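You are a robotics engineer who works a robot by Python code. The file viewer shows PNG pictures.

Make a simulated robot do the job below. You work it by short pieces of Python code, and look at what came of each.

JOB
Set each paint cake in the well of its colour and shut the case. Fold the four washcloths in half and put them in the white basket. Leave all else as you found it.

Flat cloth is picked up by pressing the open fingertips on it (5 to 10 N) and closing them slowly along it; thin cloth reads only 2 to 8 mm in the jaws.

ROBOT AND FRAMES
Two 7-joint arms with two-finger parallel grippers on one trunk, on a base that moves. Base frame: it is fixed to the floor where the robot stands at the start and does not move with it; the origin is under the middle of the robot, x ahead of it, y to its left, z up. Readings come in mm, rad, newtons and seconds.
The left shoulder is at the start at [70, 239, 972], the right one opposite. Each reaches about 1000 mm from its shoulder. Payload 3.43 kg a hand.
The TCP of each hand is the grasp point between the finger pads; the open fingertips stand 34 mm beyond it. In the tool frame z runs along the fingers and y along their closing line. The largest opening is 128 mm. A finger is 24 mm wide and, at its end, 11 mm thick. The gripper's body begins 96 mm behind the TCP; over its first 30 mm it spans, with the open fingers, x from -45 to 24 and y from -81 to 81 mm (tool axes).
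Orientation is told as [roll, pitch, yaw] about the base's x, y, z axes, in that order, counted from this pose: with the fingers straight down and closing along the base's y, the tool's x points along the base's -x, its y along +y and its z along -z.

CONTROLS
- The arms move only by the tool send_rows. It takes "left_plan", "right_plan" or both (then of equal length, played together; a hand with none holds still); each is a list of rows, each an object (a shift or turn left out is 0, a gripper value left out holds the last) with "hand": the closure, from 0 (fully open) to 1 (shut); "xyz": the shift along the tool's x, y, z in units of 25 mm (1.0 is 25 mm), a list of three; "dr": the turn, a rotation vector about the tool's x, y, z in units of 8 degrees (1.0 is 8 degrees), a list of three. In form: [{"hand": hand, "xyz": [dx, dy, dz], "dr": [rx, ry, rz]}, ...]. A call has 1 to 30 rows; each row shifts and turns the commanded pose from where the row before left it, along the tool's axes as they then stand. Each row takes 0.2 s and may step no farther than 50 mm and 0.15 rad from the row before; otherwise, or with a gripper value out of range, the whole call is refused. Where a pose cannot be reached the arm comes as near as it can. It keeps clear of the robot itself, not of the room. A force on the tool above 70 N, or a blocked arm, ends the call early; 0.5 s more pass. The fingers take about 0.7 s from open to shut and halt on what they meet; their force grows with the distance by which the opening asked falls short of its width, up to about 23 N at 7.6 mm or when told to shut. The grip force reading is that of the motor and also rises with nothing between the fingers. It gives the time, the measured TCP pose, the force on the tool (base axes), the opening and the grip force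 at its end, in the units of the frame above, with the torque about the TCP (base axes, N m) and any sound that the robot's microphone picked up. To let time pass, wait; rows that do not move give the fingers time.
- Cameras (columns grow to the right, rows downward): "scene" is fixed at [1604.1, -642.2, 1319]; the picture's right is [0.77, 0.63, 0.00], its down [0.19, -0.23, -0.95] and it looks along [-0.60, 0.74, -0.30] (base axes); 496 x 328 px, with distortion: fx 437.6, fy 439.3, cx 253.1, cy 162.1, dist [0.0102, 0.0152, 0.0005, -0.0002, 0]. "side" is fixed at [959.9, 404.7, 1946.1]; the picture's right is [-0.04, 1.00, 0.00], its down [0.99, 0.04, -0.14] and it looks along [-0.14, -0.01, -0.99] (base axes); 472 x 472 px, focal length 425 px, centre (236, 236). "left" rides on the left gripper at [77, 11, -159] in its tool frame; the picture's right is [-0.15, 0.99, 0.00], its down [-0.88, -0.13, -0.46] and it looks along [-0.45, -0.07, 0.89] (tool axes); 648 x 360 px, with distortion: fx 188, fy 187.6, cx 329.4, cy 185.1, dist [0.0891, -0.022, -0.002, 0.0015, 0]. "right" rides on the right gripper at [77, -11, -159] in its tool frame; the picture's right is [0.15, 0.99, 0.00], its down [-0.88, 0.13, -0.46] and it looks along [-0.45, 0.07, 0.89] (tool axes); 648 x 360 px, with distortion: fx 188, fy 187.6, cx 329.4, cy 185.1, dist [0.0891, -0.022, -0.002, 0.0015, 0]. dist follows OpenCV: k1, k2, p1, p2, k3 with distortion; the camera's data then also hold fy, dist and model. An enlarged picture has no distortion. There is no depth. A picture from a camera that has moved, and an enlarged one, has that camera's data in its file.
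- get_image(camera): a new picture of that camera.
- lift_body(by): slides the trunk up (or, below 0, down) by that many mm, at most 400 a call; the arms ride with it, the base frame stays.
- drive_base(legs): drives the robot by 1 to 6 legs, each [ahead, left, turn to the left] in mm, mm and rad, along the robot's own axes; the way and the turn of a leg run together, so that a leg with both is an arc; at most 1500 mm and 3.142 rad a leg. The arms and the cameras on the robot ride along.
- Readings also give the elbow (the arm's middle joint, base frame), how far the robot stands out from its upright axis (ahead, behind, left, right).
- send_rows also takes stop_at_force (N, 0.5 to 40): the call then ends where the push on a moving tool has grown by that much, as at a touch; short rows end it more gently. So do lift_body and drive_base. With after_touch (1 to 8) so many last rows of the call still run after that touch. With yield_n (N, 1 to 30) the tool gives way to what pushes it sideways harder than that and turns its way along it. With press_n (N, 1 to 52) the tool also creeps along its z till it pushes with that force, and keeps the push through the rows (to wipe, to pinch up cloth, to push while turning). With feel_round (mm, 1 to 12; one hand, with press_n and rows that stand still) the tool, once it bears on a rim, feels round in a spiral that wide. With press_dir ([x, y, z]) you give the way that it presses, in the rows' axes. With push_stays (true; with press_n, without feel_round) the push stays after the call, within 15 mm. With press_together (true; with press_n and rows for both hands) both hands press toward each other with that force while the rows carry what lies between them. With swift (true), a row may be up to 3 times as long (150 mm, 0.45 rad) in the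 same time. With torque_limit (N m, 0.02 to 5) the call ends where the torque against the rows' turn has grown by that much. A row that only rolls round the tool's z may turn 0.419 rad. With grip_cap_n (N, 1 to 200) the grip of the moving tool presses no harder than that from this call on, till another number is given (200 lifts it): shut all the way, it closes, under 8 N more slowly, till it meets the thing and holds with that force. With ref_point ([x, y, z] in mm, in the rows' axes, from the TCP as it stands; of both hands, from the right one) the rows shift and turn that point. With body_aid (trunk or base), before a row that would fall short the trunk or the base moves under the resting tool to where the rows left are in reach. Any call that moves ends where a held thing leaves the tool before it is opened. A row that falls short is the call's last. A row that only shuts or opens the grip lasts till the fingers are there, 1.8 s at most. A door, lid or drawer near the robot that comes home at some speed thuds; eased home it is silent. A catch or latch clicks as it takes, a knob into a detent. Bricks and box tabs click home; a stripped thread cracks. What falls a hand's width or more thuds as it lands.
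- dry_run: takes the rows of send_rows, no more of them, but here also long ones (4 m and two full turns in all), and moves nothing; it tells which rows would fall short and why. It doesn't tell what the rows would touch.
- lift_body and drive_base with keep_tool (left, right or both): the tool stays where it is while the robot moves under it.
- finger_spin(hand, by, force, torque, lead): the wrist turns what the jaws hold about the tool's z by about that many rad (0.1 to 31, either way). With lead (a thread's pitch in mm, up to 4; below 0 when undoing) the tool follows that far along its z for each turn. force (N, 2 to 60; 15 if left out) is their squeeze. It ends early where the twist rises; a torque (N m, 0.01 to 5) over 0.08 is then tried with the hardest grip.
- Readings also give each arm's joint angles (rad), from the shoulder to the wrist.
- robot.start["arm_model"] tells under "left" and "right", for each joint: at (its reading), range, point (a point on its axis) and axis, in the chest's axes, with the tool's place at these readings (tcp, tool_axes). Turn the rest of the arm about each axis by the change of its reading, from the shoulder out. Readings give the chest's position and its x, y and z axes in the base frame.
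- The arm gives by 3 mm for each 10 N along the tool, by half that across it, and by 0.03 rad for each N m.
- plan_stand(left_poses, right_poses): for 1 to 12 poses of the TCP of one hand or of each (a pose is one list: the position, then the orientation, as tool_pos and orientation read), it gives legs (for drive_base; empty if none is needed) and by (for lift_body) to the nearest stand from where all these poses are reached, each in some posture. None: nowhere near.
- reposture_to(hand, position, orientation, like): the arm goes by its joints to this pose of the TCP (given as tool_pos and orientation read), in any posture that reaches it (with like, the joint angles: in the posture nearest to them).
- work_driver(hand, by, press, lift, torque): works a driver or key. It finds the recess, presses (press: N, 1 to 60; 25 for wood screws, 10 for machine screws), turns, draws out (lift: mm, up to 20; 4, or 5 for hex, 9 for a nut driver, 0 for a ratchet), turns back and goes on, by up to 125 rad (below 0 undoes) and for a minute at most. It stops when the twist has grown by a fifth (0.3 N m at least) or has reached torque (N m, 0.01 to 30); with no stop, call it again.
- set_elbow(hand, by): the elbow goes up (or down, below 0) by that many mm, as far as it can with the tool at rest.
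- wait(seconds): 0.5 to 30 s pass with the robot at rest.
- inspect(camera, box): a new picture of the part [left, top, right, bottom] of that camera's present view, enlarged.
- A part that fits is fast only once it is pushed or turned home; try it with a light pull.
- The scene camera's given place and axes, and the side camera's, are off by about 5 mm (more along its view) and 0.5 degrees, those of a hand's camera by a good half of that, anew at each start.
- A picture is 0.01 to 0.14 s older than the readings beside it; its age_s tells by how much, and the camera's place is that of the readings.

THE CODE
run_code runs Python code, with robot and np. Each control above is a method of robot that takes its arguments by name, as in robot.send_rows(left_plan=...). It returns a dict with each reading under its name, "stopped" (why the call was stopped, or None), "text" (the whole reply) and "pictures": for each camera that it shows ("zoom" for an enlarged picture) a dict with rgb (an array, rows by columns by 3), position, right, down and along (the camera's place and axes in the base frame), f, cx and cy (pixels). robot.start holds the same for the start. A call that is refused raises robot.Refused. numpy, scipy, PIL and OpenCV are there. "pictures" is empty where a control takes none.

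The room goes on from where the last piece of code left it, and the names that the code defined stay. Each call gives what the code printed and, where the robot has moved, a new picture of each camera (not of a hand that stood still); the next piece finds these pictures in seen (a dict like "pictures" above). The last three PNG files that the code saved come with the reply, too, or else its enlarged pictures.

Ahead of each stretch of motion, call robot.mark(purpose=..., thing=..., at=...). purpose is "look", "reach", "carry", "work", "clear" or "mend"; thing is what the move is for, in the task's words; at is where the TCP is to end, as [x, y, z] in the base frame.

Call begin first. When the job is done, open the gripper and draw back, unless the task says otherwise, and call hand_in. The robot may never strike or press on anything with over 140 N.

Request:
begin()

```text
The code runs in /workdir/runs/start0.
time_s: 0.0
left_tool_pos: [435.7, 412.5, 978.9]
left_orientation: [0.0, 0.0, 0.0]
left_ft_force: [0.0, 0.0, 0.0]
left_ft_torque: [0.0, 0.0, 0.0]
left_gripper_width: 127.9
left_gripper_force: 0.0
left_joint angles: [-0.141, 2.208, 0.393, 2.016, 2.224, -1.471, 0.588]
left_elbow: [137.0, 576.0, 1230.0]
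right_tool_pos: [442.4, -22.9, 1057.5]
right_orientation: [0.002, 0.002, -0.004]
right_ft_force: [0.0, 0.0, 0.0]
right_ft_torque: [0.0, 0.0, 0.0]
right_gripper_width: 127.9
right_gripper_force: 0.0
right_joint angles: [2.227, 0.344, -1.485, 1.787, -0.897, 1.712, -1.618]
right_elbow: [397.0, -353.0, 1227.0]
trunk travel left (down, up): [-452.0, 488.0]
robot x, y, heading: [-0.8, -0.4, 0.002]
stands out: [500.0, 300.0, 670.0, 420.0]
chest position: [3.0, 1.3, 971.6]
chest axes: [[1.0, -0.0001, -0.003], [0.0001, 1.0, -0.0013], [0.003, 0.0013, 1.0]]
at 0 s; pictures: scene, right, left, side
```

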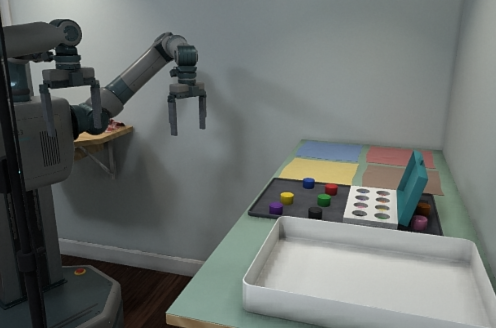

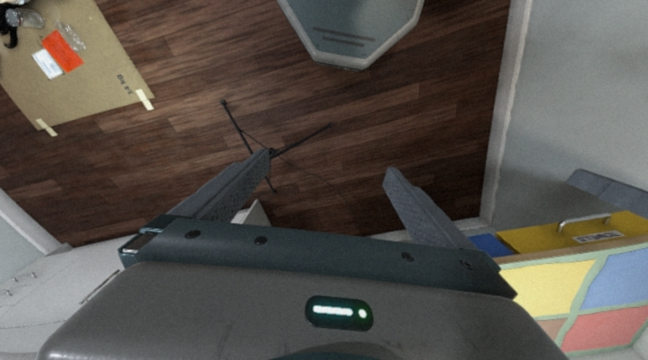

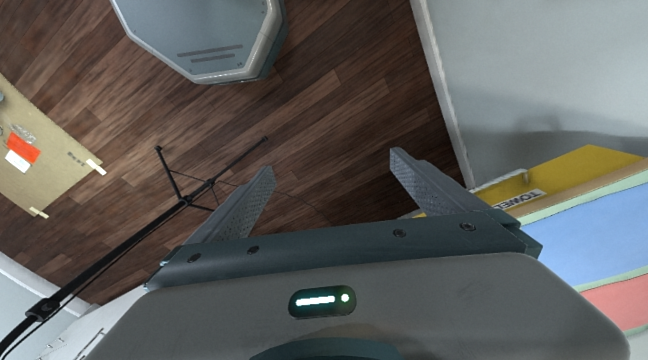

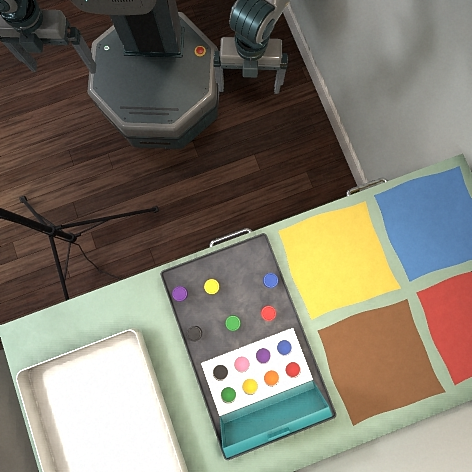

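```python
import json
print({k:(v if k not in('pictures','arm_model','text') else '...') for k,v in robot.start.items()})
print(json.dumps(robot.start['arm_model'])[:4000])
for k,p in robot.start['pictures'].items():
    print(k,{a:b for a,b in p.items() if a!='rgb'})
z1=robot.inspect(camera='side',box=[150,220,350,472])
z2=robot.inspect(camera='scene',box=[235,140,455,250])
```

```text
{'stopped': None, 'text': '...', 'time_s': 0.0, 'left_tool_pos': [435.7, 412.5, 978.9], 'left_orientation': [0.0, 0.0, 0.0], 'left_ft_force': [0.0, 0.0, 0.0], 'left_ft_torque': [0.0, 0.0, 0.0], 'left_gripper_width': 127.9, 'left_gripper_force': 0.0, 'left_joint angles': [-0.141, 2.208, 0.393, 2.016, 2.224, -1.471, 0.588], 'left_elbow': [137.0, 576.0, 1230.0], 'right_tool_pos': [442.4, -22.9, 1057.5], 'right_orientation': [0.002, 0.002, -0.004], 'right_ft_force': [0.0, 0.0, 0.0], 'right_ft_torque': [0.0, 0.0, 0.0], 'right_gripper_width': 127.9, 'right_gripper_force': 0.0, 'right_joint angles': [2.227, 0.344, -1.485, 1.787, -0.897, 1.712, -1.618], 'right_elbow': [397.0, -353.0, 1227.0], 'trunk travel left (down, up)': [-452.0, 488.0], 'robot x, y, heading': [-0.8, -0.4, 0.002], 'stands out': [500.0, 300.0, 670.0, 420.0], 'chest position': [3.0, 1.3, 971.6], 'chest axes': [[1.0, -0.0001, -0.003], [0.0001, 1.0, -0.0013], [0.003, 0.0013, 1.0]], 'pictures': '...', 'arm_model': '...'}
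{"left": {"at": [-0.14155, 2.20854, 0.39218, 2.01638, 2.22407, -1.47166, 0.588], "range": [[-1.15192, 2.96706], [-0.40143, 2.56563], [-2.56563, 2.56563], [0.03491, 2.51327], [-2.86234, 2.86234], [-2.00713, 2.00713], [-3.00197, 3.00197]], "point": [[67.0, 162.0, 0.8], [67.0, 238.1, 0.9], [77.6, 341.3, 76.8], [133.5, 574.6, 259.7], [238.7, 535.6, 269.3], [428.3, 409.3, 247.4], [428.7, 409.5, 192.4]], "axis": [[0.0, -1.0, -0.0013], [0.9904, 0.0002, -0.1381], [-0.0822, -0.8026, -0.5908], [0.2761, 0.5512, -0.7874], [-0.8287, 0.5515, 0.0956], [-0.5545, -0.8322, -0.005], [-0.0057, -0.0023, 1.0]], "slides": [false, false, false, false, false, false, false], "tcp": [429.7, 409.9, 11.4], "tool_axes": [[-1.0, -0.0002, -0.0057], [-0.0002, 1.0, 0.0023], [0.0057, 0.0023, -1.0]]}, "right": {"at": [2.22634, 0.34435, -1.4851, 1.78669, -0.89675, 1.71199, -1.6174], "range": [[-1.15192, 2.96706], [-0.40143, 2.56563], [-2.56563, 2.56563], [0.03491, 2.51327], [-2.86234, 2.86234], [-2.00713, 2.00713], [-3.00197, 3.00197]], "point": [[67.0, -164.6, 0.3], [67.0, -240.7, 0.2], [162.7, -284.2, 74.2], [392.9, -355.1, 255.8], [423.5, -252.9, 291.7], [434.7, -26.7, 324.9], [435.0, -26.5, 269.9]], "axis": [[0.0, -1.0, -0.0013], [0.612, 0.0011, -0.7909], [0.7444, -0.3384, 0.5756], [-0.6326, -0.0816, 0.7702], [0.0493, 0.9882, 0.1452], [-0.9987, 0.0504, -0.0045], [0.0048, 0.0042, -1.0]], "slides": [false, false, false, false, false, false, false], "tcp": [435.8, -25.7, 88.9], "tool_axes": [[-1.0, 0.0039, -0.0047], [0.0039, 1.0, 0.0042], [0.0048, 0.0042, -1.0]]}}
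scene {'position': array([1604.1, -642.2, 1319. ]), 'right': array([0.7734, 0.6339, 0.    ]), 'down': array([ 0.1904, -0.2323, -0.9538]), 'along': array([-0.6047,  0.7377, -0.3003]), 'f': 437.6, 'cx': 253.1, 'cy': 162.1, 'fy': 439.3, 'dist': array([ 0.0102,  0.0152,  0.0005, -0.0002,  0.    ]), 'model': 'radial', 'age_s': 0.034}
right {'position': array([ 365.5,  -33.7, 1217.2]), 'right': array([-0.1425,  0.9898,  0.0016]), 'down': array([0.882 , 0.1263, 0.4541]), 'along': array([ 0.4493,  0.0662, -0.8909]), 'f': 188.0, 'cx': 329.4, 'cy': 185.1, 'fy': 187.6, 'dist': array([ 0.0891, -0.022 , -0.002 ,  0.0015,  0.    ]), 'model': 'radial', 'age_s': 0.028}
left {'position': array([ 358.3,  423.5, 1138.4]), 'right': array([ 1.462e-01,  9.892e-01, -8.000e-04]), 'down': array([ 0.8811, -0.1298,  0.4549]), 'along': array([ 0.4499, -0.0672, -0.8906]), 'f': 188.0, 'cx': 329.4, 'cy': 185.1, 'fy': 187.6, 'dist': array([ 0.0891, -0.022 , -0.002 ,  0.0015,  0.    ]), 'model': 'radial', 'age_s': 0.034}
side {'position': array([ 959.9,  404.7, 1946.1]), 'right': array([-0.0388,  0.9992,  0.    ]), 'down': array([ 0.9892,  0.0385, -0.1415]), 'along': array([-0.1414, -0.0055, -0.9899]), 'f': 424.9, 'cx': 236.0, 'cy': 236.0, 'age_s': 0.031}
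at 0 s; pictures: 002_zoom.png, 003_zoom.png
```

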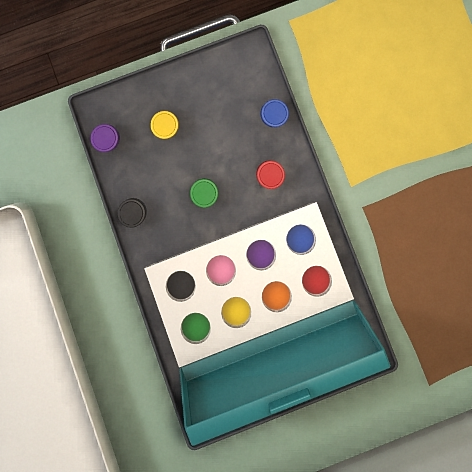

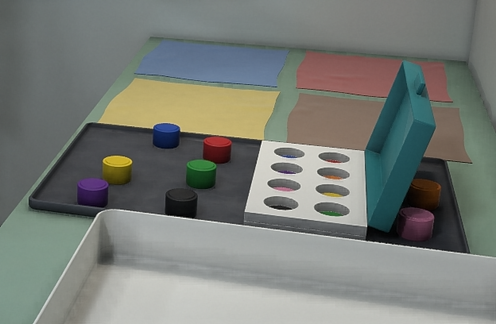

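```python
from PIL import Image
import cv2, os
def save(p,name,scale=1):
    im=Image.fromarray(np.asarray(p['rgb'] if isinstance(p,dict) else p).astype(np.uint8))
    if scale!=1: im=im.resize((int(im.width*scale),int(im.height*scale)),Image.LANCZOS)
    im.save(name)
def zoom(cam,box):
    return robot.inspect(camera=cam,box=box)['pictures']['zoom']
Z={}
Z['sc_case']=zoom('scene',[340,145,445,240])
Z['sc_cakes']=zoom('scene',[245,165,350,230])
Z['si_case']=zoom('side',[195,320,345,470])
for k,p in Z.items():
    print(k,p['rgb'].shape,{a:b for a,b in p.items() if a!='rgb'})
    save(p,k+'.png',2)
print(os.listdir('.'))
```

```text
sc_case (324, 496, 3) {'position': array([1604.1, -642.2, 1319. ]), 'right': array([0.7734, 0.6339, 0.    ]), 'down': array([ 0.1904, -0.2323, -0.9538]), 'along': array([-0.6047,  0.7377, -0.3003]), 'f': 1500.2, 'cx': -229.1, 'cy': 58.3, 'age_s': 0.034}
sc_cakes (324, 496, 3) {'position': array([1604.1, -642.2, 1319. ]), 'right': array([0.7734, 0.6339, 0.    ]), 'down': array([ 0.1904, -0.2323, -0.9538]), 'along': array([-0.6047,  0.7377, -0.3003]), 'f': 2067.4, 'cx': 38.3, 'cy': -4.4, 'age_s': 0.034}
si_case (472, 472, 3) {'position': array([ 959.9,  404.7, 1946.1]), 'right': array([-0.0388,  0.9992,  0.    ]), 'down': array([ 0.9892,  0.0385, -0.1415]), 'along': array([-0.1414, -0.0055, -0.9899]), 'f': 1336.9, 'cx': 129.0, 'cy': -264.3, 'age_s': 0.031}
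['now.json', '.link', 'sc_case.png', 'sc_cakes.png', '.new', '.mark', '.shown', 'si_case.png', 'printed.txt', 'pics']
at 0 s; pictures: sc_case.png, sc_cakes.png, si_case.png
```

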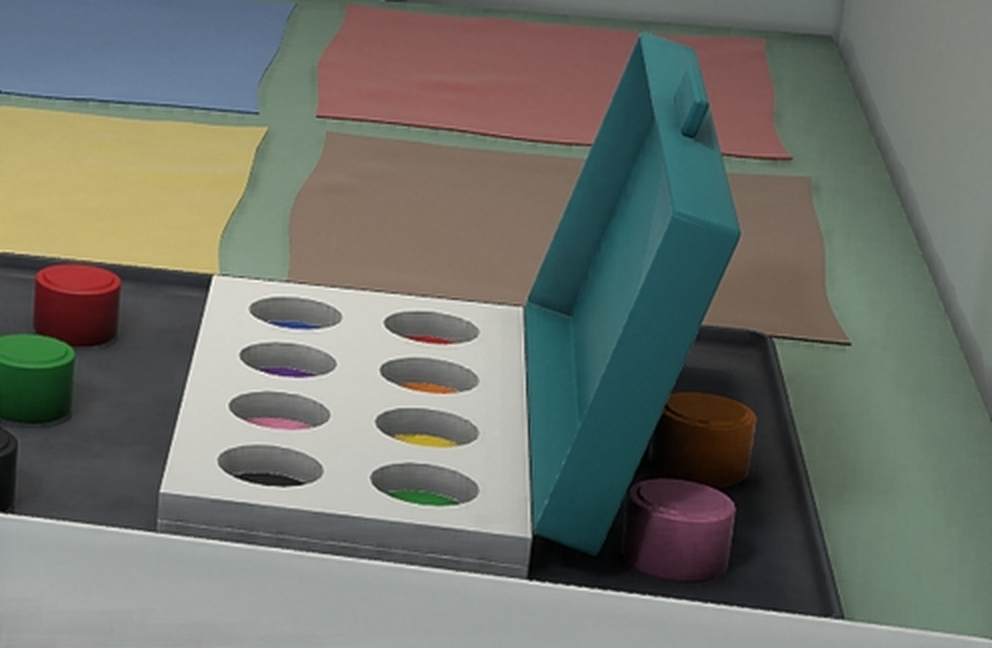

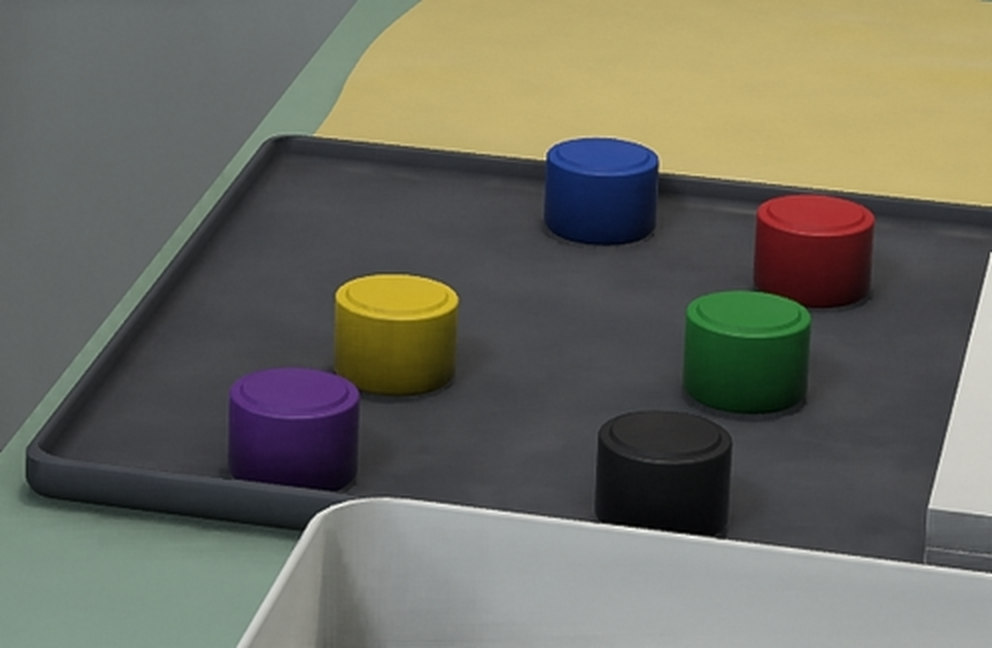

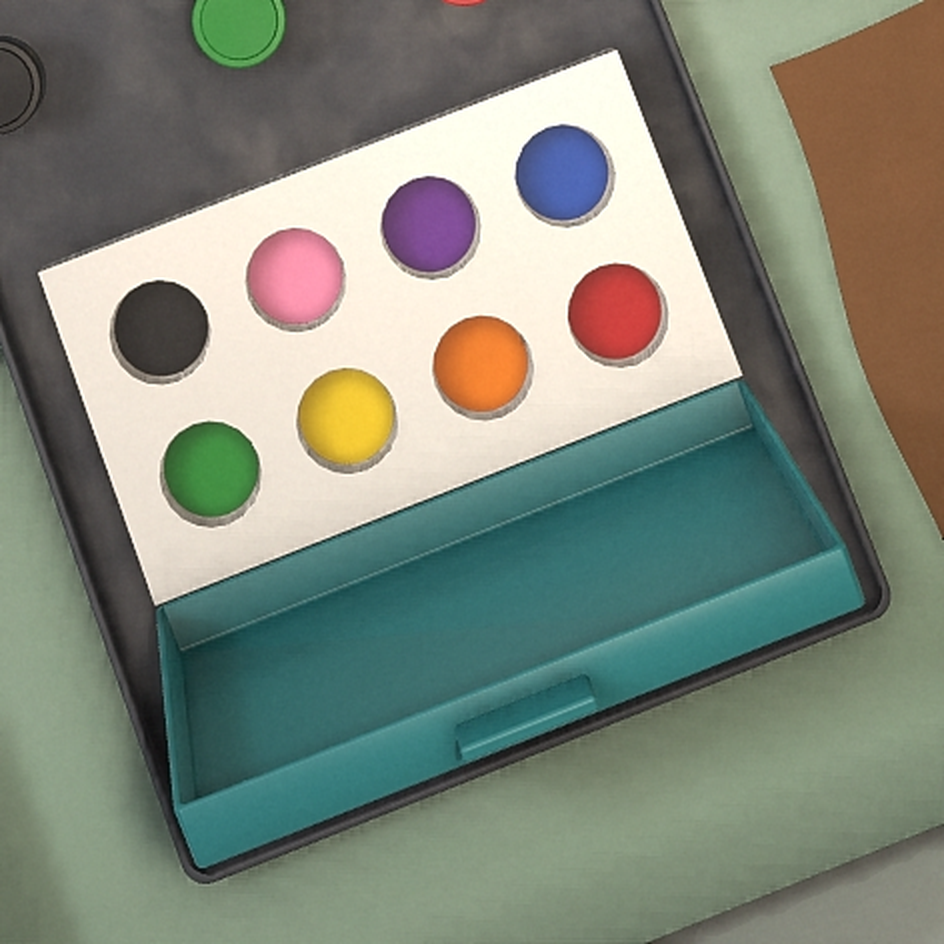

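```python
from scipy.spatial.transform import Rotation as Rot
def ray(p,u,v):
    f=p['f']; fy=p.get('fy',f) or f
    if p.get('dist') is not None and np.any(np.asarray(p['dist'])!=0):
        K=np.array([[f,0,p['cx']],[0,fy,p['cy']],[0,0,1.]])
        x,y=cv2.undistortPointsIter(np.array([[[u,v]]],float),K,np.asarray(p['dist'],float),None,None,(3,50,1e-9))[0,0]
    else:
        x=(u-p['cx'])/f; y=(v-p['cy'])/fy
    d=x*np.asarray(p['right'])+y*np.asarray(p['down'])+np.asarray(p['along'])
    return np.asarray(p['position'],float), d/np.linalg.norm(d)
def onz(p,u,v,z):
    o,d=ray(p,u,v); return o+d*(z-o[2])/d[2]
def proj(p,X):
    X=np.atleast_2d(np.asarray(X,float))-np.asarray(p['position'])
    c=np.stack([X@np.asarray(p['right']),X@np.asarray(p['down']),X@np.asarray(p['along'])],1)
    f=p['f']; fy=p.get('fy',f) or f
    K=np.array([[f,0,p['cx']],[0,fy,p['cy']],[0,0,1.]])
    dist=np.asarray(p['dist'],float) if p.get('dist') is not None else np.zeros(5)
    uv,_=cv2.projectPoints(c,np.zeros(3),np.zeros(3),K,dist)
    return uv[:,0,:].squeeze()
def tri(*obs):
    A=np.zeros((3,3));b=np.zeros(3);R=[]
    for p,u,v in obs:
        o,d=ray(p,u,v);M=np.eye(3)-np.outer(d,d);A+=M;b+=M@o;R.append((o,M))
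    X=np.linalg.solve(A,b)
    return X,[round(float(np.linalg.norm(M@(X-o))),1) for o,M in R]
np.set_printoptions(precision=1,suppress=True,linewidth=160)
sc=Z['sc_case'];si=Z['si_case'];sk=Z['sc_cakes']
pairs={'case FR':((160,491),(38,272)),'case FL':((213,275),(617,48)),'case BR':((533,536),(157,607)),'case BL':((525,306),(742,378)),
'lid tip R':((674,213),(179,808)),'lid tip L':((641,34),(842,546)),'lid top R':((739,233),(200,868)),
'black':((270,466),(160,332)),'pink':((279,410),(296,280)),'purple':((287,359),(431,228)),'blue':((295,314),(565,175)),
'green':((425,484),(211,474)),'yellow':((427,427),(347,420)),'orange':((429,375),(483,368)),'red':((431,327),(618,315))}
for k,(a,b) in pairs.items():
    print(k,*tri((sc,a[0]/2,a[1]/2),(si,b[0]/2,b[1]/2)))
Z['si_cakes']=zoom('side',[150,230,300,380]); save(Z['si_cakes'],'si_cakes.png',2)
Z['si_cloth']=zoom('side',[250,140,472,440]); save(Z['si_cloth'],'si_cloth.png',2)
Z['sc_cloth']=zoom('scene',[265,125,455,205]); save(Z['sc_cloth'],'sc_cloth.png',2)
```

```text
case FR [1125.3  320.9  839.4] [4.5, 4.5]
case FL [1028.6  551.4  837.7] [4.3, 4.3]
case BR [1250.6  374.3  839.2] [4.9, 4.9]
case BL [1155.   603.6  838.4] [4.8, 4.8]
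lid tip R [1282.2  388.6  968.9] [4.2, 4.2]
lid tip L [1187.4  616.2  967.5] [4.3, 4.3]
lid top R [1302.9  396.6  963.9] [4.4, 4.4]
black [1146.5  370.8  838.7] [4.7, 4.7]
pink [1124.2  424.3  838.6] [4.8, 4.8]
purple [1101.8  477.7  838.5] [4.9, 4.9]
blue [1079.3  531.3  837.3] [4.7, 4.7]
green [1200.   393.5  838.6] [4.7, 4.7]
yellow [1177.5  446.8  838.4] [4.6, 4.6]
orange [1155.3  500.3  838.1] [4.8, 4.8]
red [1132.8  553.7  837.8] [4.8, 4.8]
at 0 s; pictures: si_cakes.png, si_cloth.png, sc_cloth.png
```

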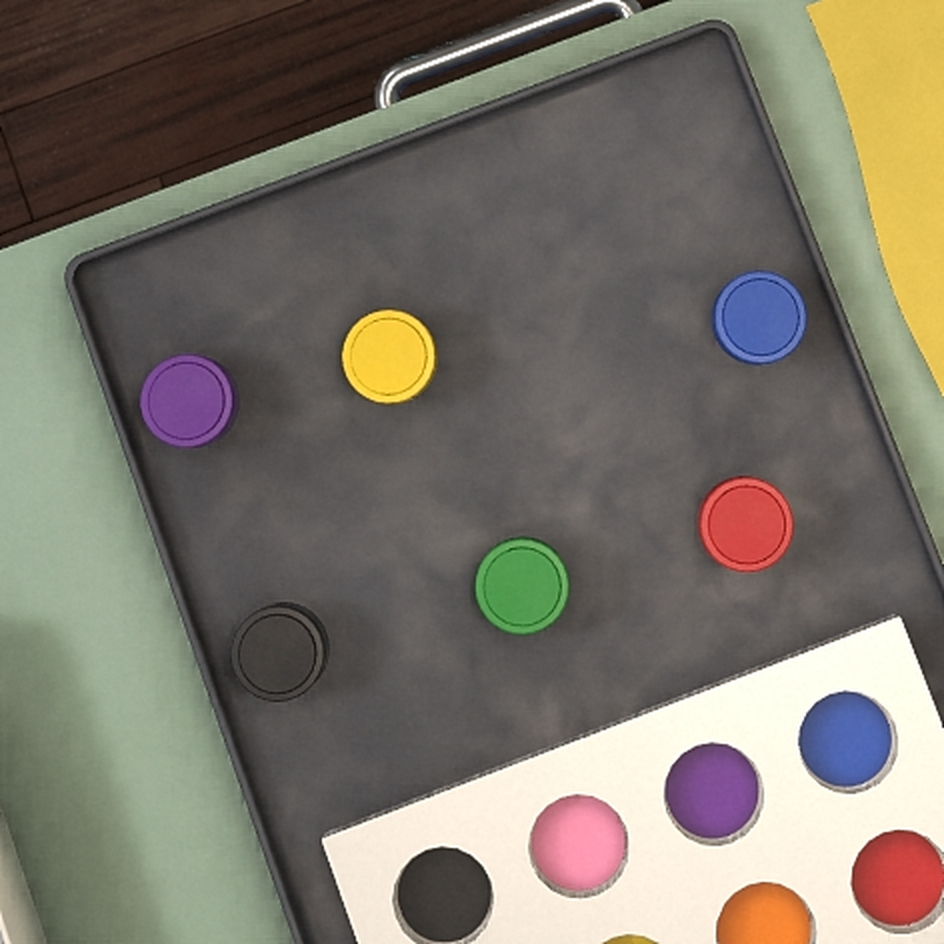

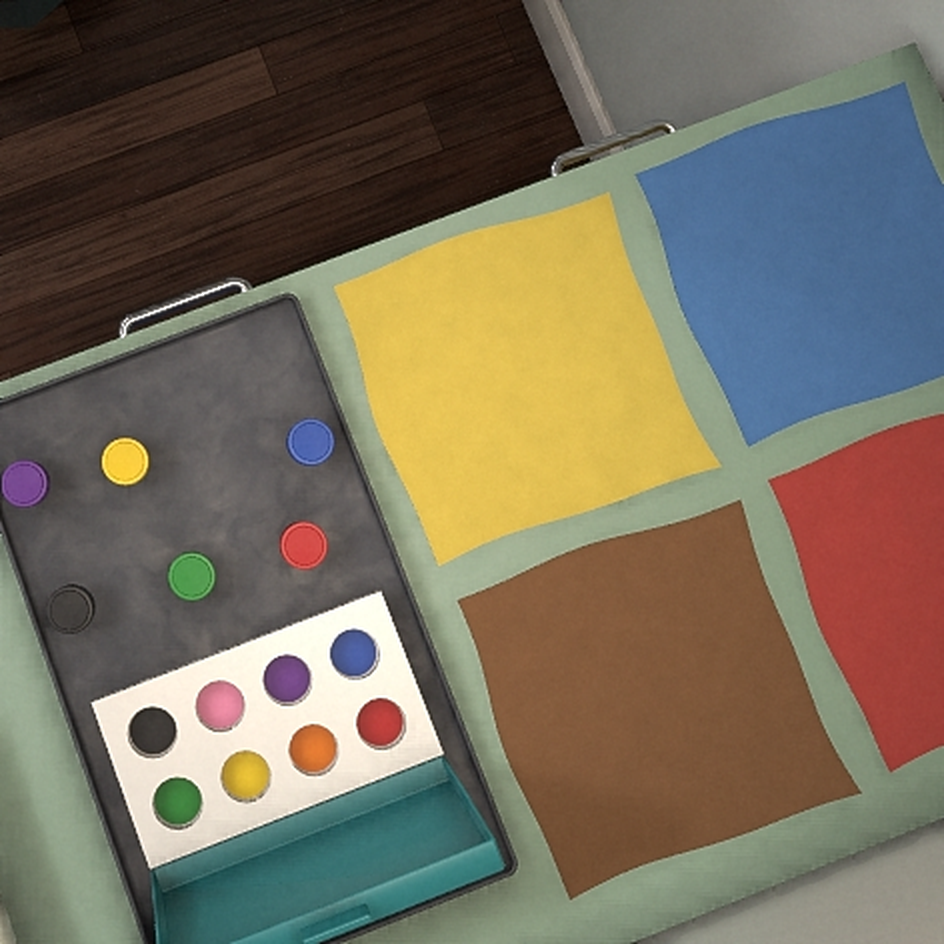

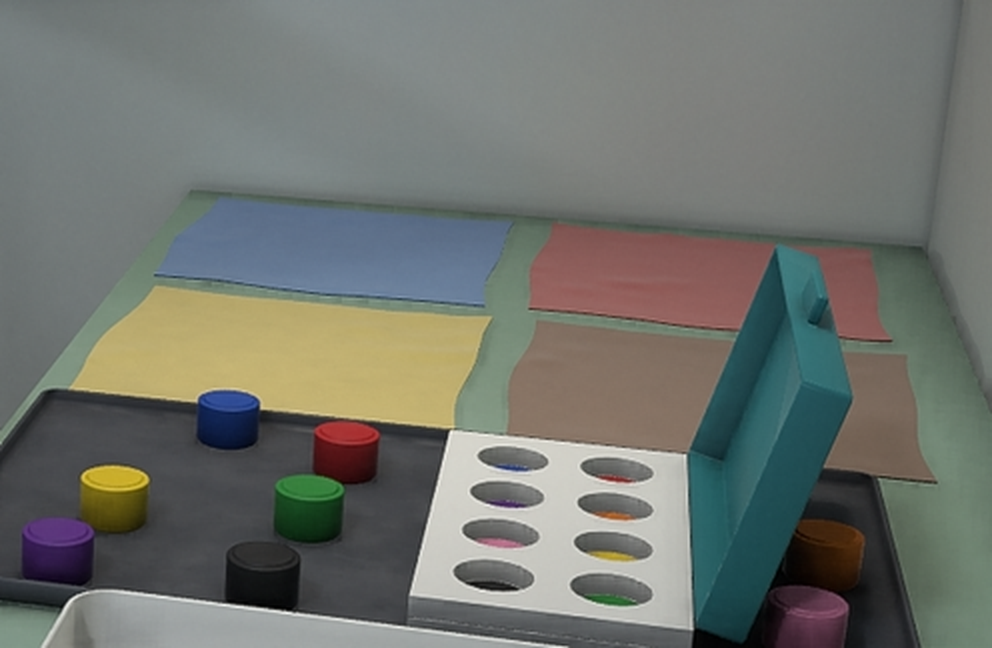

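```python
sic=Z['si_cloth'];scc=Z['sc_cloth'];sik=Z['si_cakes']
P={'blue FL':((219,199),(905,83)),'blue FR':((154,275),(636,174)),'blue BR':((485,305),(749,446)),'yel FL':((155,286),(611,192)),'yel BL':((492,317),(721,467)),
'brown FL':((537,321),(741,500)),'brown BL':((906,354),(861,792)),'brown BR':((936,482),(570,899)),'red FR':((530,309),(769,480)),'red BR':((890,339),(890,771)),'table FL':((191,190),(914,43))}
for k,(a,b) in P.items():
    print(k,*tri((scc,a[0]/2,a[1]/2),(sic,b[0]/2,b[1]/2)))
P={'purple':((294,388),(187,400)),'yellow':((397,294),(388,356)),'blue':((602,155),(760,317)),'red':((815,213),(746,523)),'green':((748,311),(521,585)),'black':((664,434),(277,653))}
for k,(a,b) in P.items():
    print(k,*tri((sk,a[0]/2,a[1]/2),(sik,b[0]/2,b[1]/2)))
Z['si_bask']=zoom('side',[0,280,200,472]); save(Z['si_bask'],'si_bask.png',2)
Z['sc_bask']=zoom('scene',[150,190,496,328]); save(Z['sc_bask'],'sc_bask.png',2)
S0=robot.start['pictures']
save(S0['scene'],'scene0.png',2.5)
```

```text
blue FL [ 576.1 1004.9  812.7] [4.8, 4.8]
blue FR [668.4 767.8 816. ] [4.2, 4.2]
blue BR [898.9 861.1 815.7] [4.5, 4.5]
yel FL [684.7 746.1 815.4] [4.6, 4.6]
yel BL [917.  836.9 816.1] [5.0, 5.0]
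brown FL [943.8 854.  814.3] [4.8, 4.8]
brown BL [1174.3  946.6  815. ] [5.3, 5.3]
brown BR [1265.5  710.5  816.1] [5.4, 5.4]
red FR [926.6 878.  814.1] [4.5, 4.5]
red BR [1156.3  969.8  816.4] [5.7, 5.7]
table FL [ 540.  1014.4  812.9] [4.0, 4.0]
purple [953.7 257.9 849. ] [4.6, 4.6]
yellow [932.9 338.9 848.2] [4.3, 4.3]
blue [911.  490.2 846.8] [4.4, 4.4]
red [994.3 487.  846.8] [4.2, 4.2]
green [1022.4  397.   847.7] [4.2, 4.2]
black [1052.7  299.9  848.1] [4.6, 4.6]
at 0 s; pictures: si_bask.png, sc_bask.png, scene0.png
```

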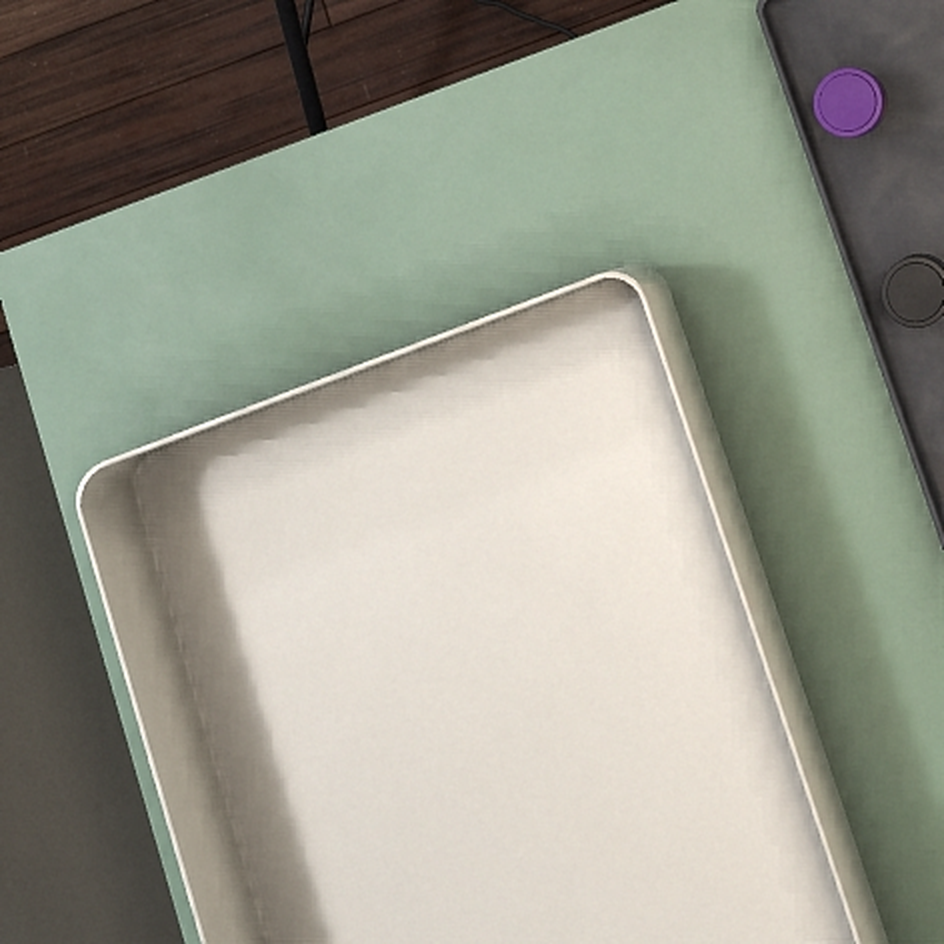

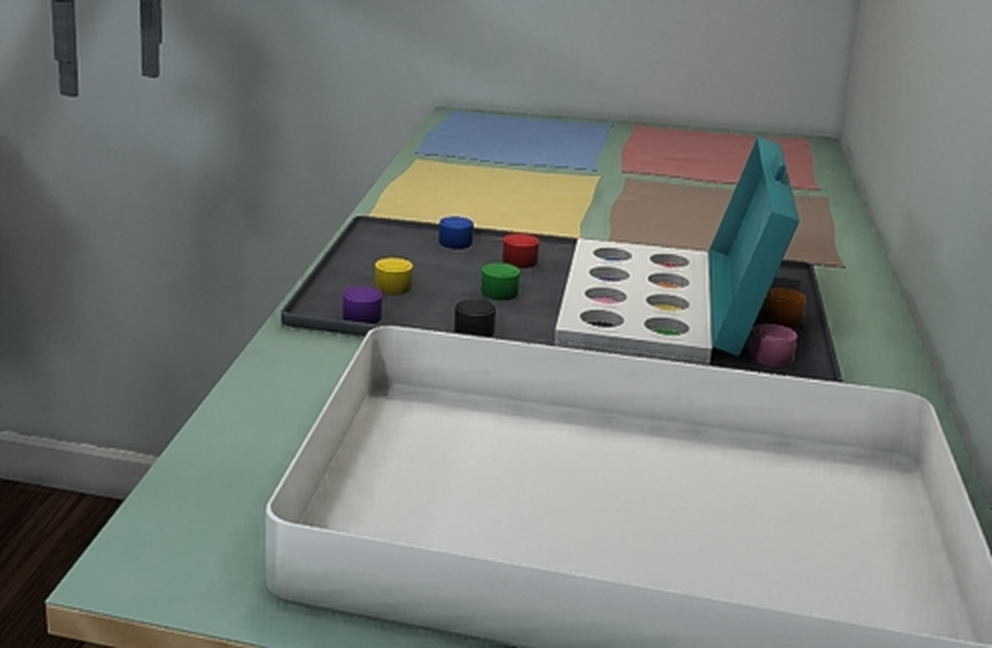

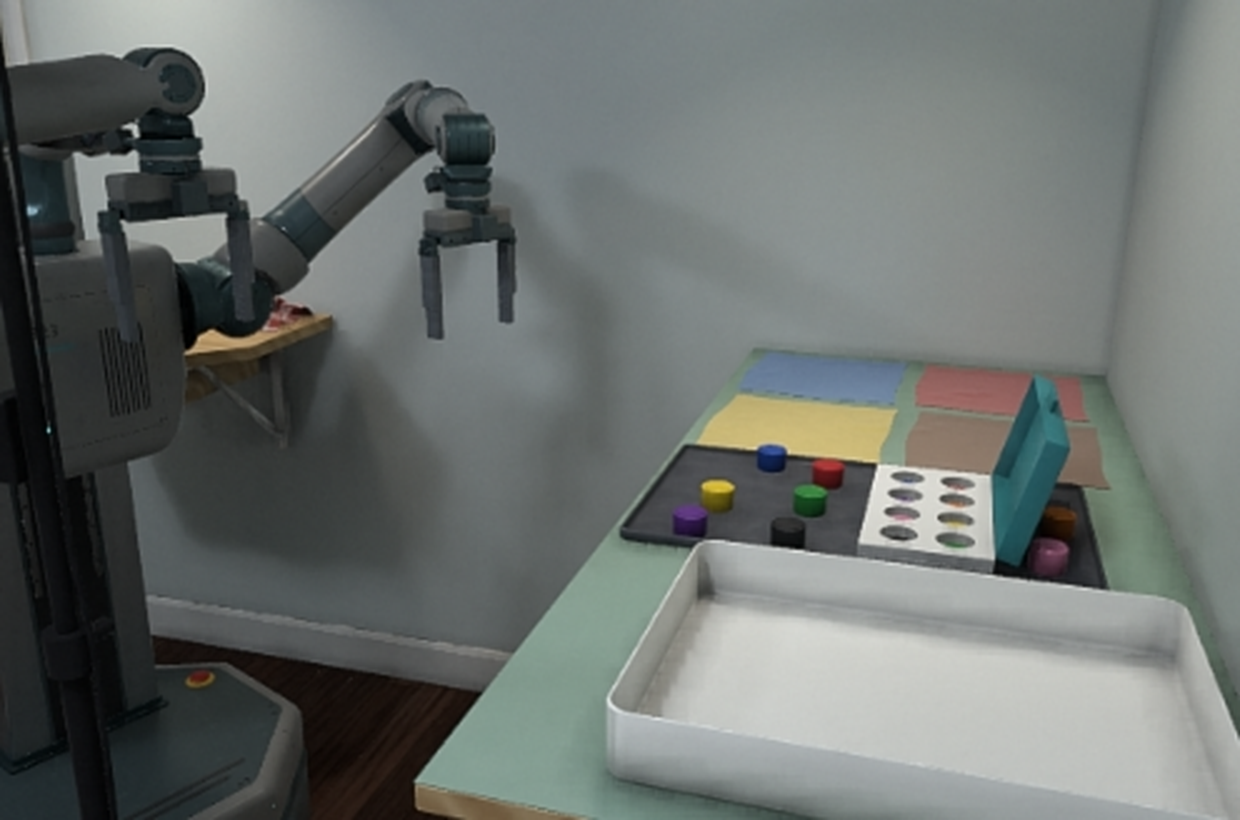

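```python
sib=Z['si_bask'];scb=Z['sc_bask'];side0=S0['side'];scene0=S0['scene']
e1=onz(sib,0,251/2,815);e2=onz(sib,680/2,0,815);e3=onz(sic,914/2,43/2,815)
d=e3-e1; TH=np.arctan2(-d[0],d[1]); print(np.degrees(TH),e1,e2,e3)
Ax=np.array([np.cos(TH),np.sin(TH),0]);Bx=np.array([-np.sin(TH),np.cos(TH),0]);Zx=np.array([0,0,1.])
RT=np.stack([Ax,Bx,Zx],1)
def T(X): return np.asarray(X,float)@RT
def W(t): return np.asarray(t,float)@RT.T
print('edge',T(e1),T(e2),T(e3))
print('table FR',T(onz(scb,47/2,603/2,815)),'table BL',T(onz(scc,927/2,247/2,815)),'back edge',T(onz(sic,636/2,943/2,815)),T(onz(sic,943/2,820/2,815)))
print('basket FL rim',T(tri((scb,381/2,327/2),(sib,630/2,277/2))[0]),'FR rim',T(tri((scb,270/2,512/2),(sib,83/2,480/2))[0]))
for n,uv in {'bk BL':(925,398),'bk FL':(381,327),'bk FR':(270,512),'right side':(880,640)}.items(): print(n,T(onz(scb,uv[0]/2,uv[1]/2,885)))
for n,uv in {'foot1':(158,209),'foot2':(22,198),'hub':(48,229)}.items(): print(n,onz(side0,*uv,10),T(onz(side0,*uv,10)))
print('baseboard',T(onz(side0,285,10,0)),T(onz(side0,359,185,0)))
print('shelf corner')
for n,X in {'cFR':[1125.3,320.9,839.4],'cFL':[1028.6,551.4,837.7],'cBR':[1250.6,374.3,839.2],'cBL':[1155,603.6,838.4],'lidR':[1282.2,388.6,968.9],'lidtop':[1302.9,396.6,963.9],
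 'blueFL':[576.1,1004.9,812.7],'blueFR':[668.4,767.8,816],'blueBR':[898.9,861.1,815.7],'yFL':[684.7,746.1,815.4],'yBL':[917,836.9,816],'brFL':[943.8,854,814],'brBL':[1174.3,946.6,815],'brBR':[1265.5,710.5,816],'redFR':[926.6,878,814],'redBR':[1156.3,969.8,816]}.items(): print(n,T(X))
print('pink',T(onz(sc,683/2,497/2,848)),'orange',T(onz(sc,707/2,410/2,848)))
Z['si_floor']=zoom('side',[0,100,260,360]); save(Z['si_floor'],'si_floor.png',2)
save(S0['right'],'r0.png',2);save(S0['left'],'l0.png',2)
```

```text
22.75114194351556 [1057.3 -208.2  815. ] [904.4 158.  815. ] [ 544.2 1015.4  815. ]
edge [ 894.5 -600.9  815. ] [ 895.2 -204.   815. ] [894.5 726.  815. ]
table FR [ 883.  -602.3  815. ] table BL [1486.5  706.6  815. ] back edge [1497.3  202.7  815. ] [1497.8  472.6  815. ]
basket FL rim [1026.8 -264.2  877.9] FR rim [1024.4 -559.5  880.4]
bk BL [1435.  -287.5  885. ]
bk FL [1026.  -279.7  885. ]
bk FR [1021.6 -566.6  885. ]
right side [1366.1 -590.   885. ]
foot1 [570.8  27.   10. ] [ 536.8 -195.9   10. ]
foot2 [ 543.2 -610.    10. ] [ 265.  -772.6   10. ]
hub [ 684.4 -474.1   10. ] [ 447.8 -701.8   10. ]
baseboard [-203.5  730.1    0. ] [757.1 726.8   0. ]
shelf corner
cFR [1161.8 -139.3  839.4]
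cFL [1161.8  110.7  837.7]
cBR [1298.  -138.5  839.2]
cBL [1298.6  110.   838.4]
lidR [1332.7 -137.5  968.9]
lidtop [1354.9 -138.1  963.9]
blueFL [919.9 703.9 812.7]
blueFR [913.3 449.6 816. ]
blueBR [1162.   446.5  815.7]
yFL [920.  423.3 815.4]
yBL [1169.3  417.2  816. ]
brFL [1200.6  422.6  814. ]
brBL [1449.   418.8  815. ]
brBR [1441.8  165.8  816. ]
redFR [1194.1  451.3  814. ]
redBR [1441.4  447.2  816. ]
pink [1346.1 -109.8  848. ] orange [1360.4  -19.6  848. ]
at 0 s; pictures: si_floor.png, r0.png, l0.png
```

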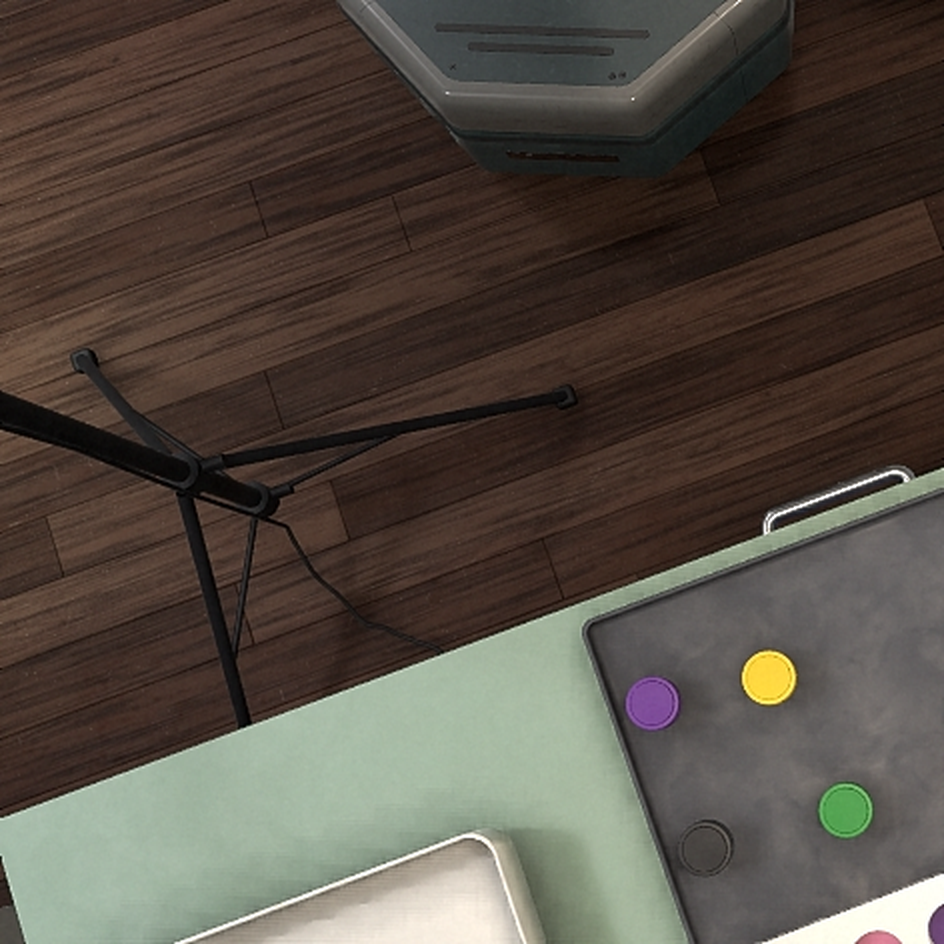

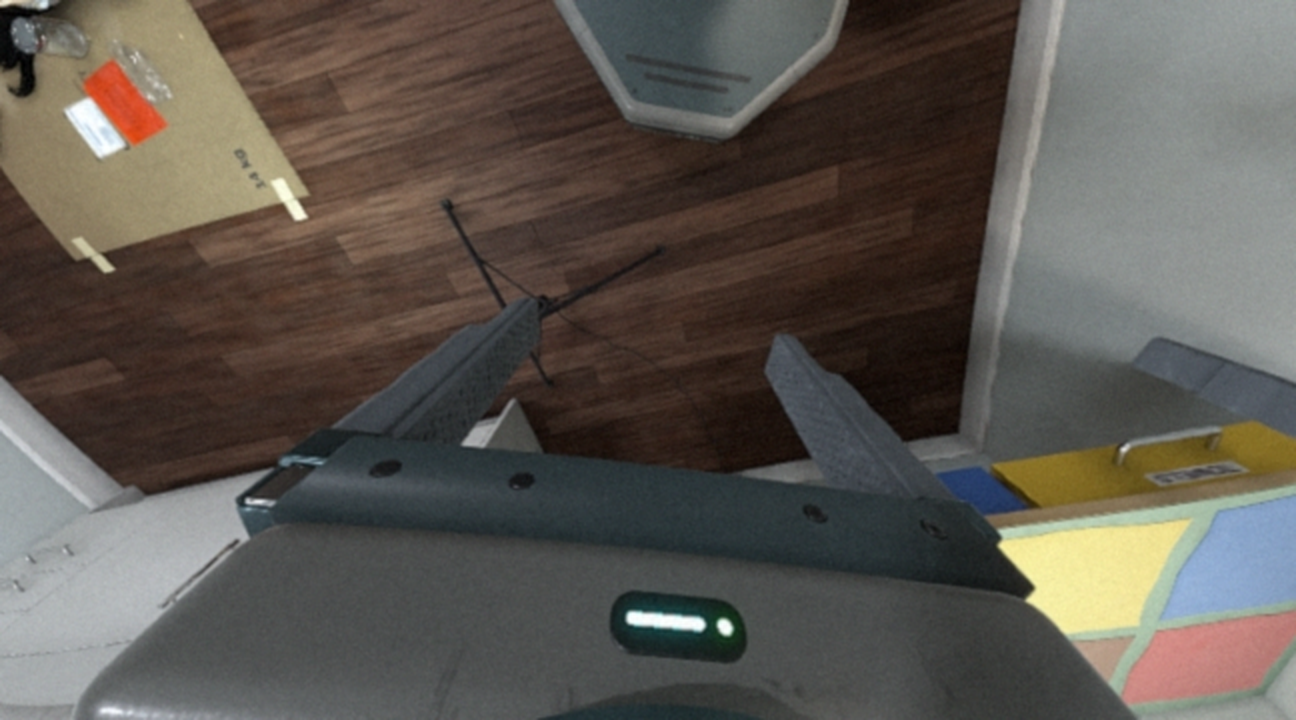

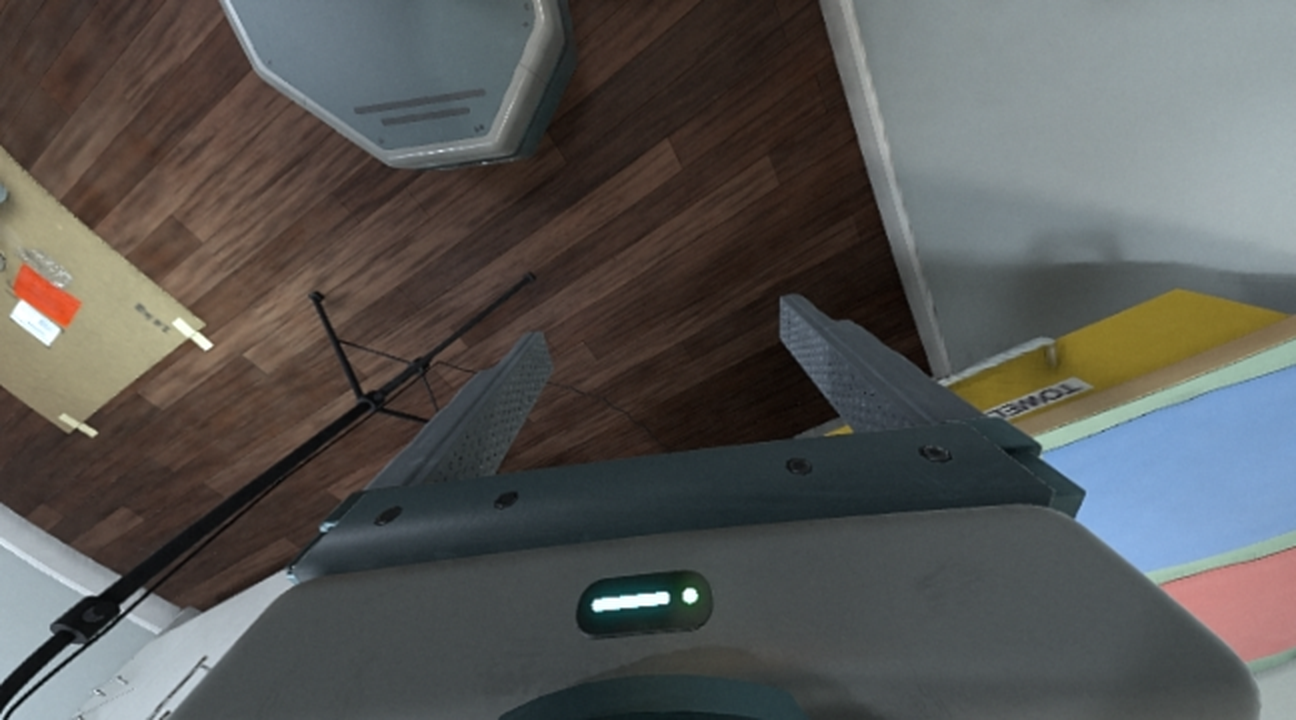

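```python
sif=Z['si_floor'];L0=S0['left'];R0=S0['right']
for n,(a,b) in {'foot1':((567,396),(531,276)),'foot2':((83,360),(316,298)),'hub low':((262,497),(420,366)),'hub up':((185,472),(373,401))}.items():
    X,e=tri((sif,a[0]/2,a[1]/2),(L0,b[0]/2,b[1]/2));print(n,T(X),e)
print('foot3',T(onz(R0,550/2,383/2,10)),'foot1 R',T(onz(R0,661/2,251/2,10)))
print('table leg R', T(onz(R0,515/2,400/2,0)), 'wall foot',T(onz(R0,960/2,430/2,0)),T(onz(R0,1020/2,5/2,0)), T(onz(L0,820/2,3/2,0)),T(onz(L0,925/2,370/2,0)))
for n,(a,b) in {'base c1':((445,93),(392,155)),'base c2':((633,98),(490,147))}.items():
    X,e=tri((sif,a[0]/2,a[1]/2),(L0,b[0]/2,b[1]/2));print(n,X,e)
# shelf corner on wall plane b=745
o,d=ray(scene0,333/2.5,317/2.5); t=(745-T(o)[1])/T(d)[1]; print('shelf corner',T(o+t*d))
o,d=ray(scene0,283/2.5,445/2.5); t=(745-T(o)[1])/T(d)[1]; print('bracket foot',T(o+t*d))
Z['g1']=zoom('scene',[20,10,120,145]); save(Z['g1'],'g1.png',2)
Z['g2']=zoom('scene',[140,25,230,145]); save(Z['g2'],'g2.png',2)
Z['g3']=zoom('side',[190,0,310,120]); save(Z['g3'],'g3.png',2)
```

```text
foot1 [ 528.2 -208.1    1.5] [4.8, 4.8]
foot2 [ 273.3 -766.2   26.5] [4.8, 4.8]
hub low [ 563.7 -557.5  180.9] [4.7, 4.7]
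hub up [ 560.7 -566.6  359.6] [2.1, 2.1]
foot3 [ 871.2 -722.1   10. ] foot1 R [ 522.9 -215.2   10. ]
table leg R [ 911.2 -878.9    0. ] wall foot [1458.2  706.4    0. ] [224.5 709.2   0. ] [407.3 709.7   0. ] [1441.6  694.8    0. ]
base c1 [ 258.4 -105.9  227.7] [2.3, 2.3]
base c2 [276.6 118.9 285.9] [7.8, 7.8]
shelf corner [ -3.1 745.  809.3]
bracket foot [-154.7  745.   512.7]
at 0 s; pictures: g1.png, g2.png, g3.png
```

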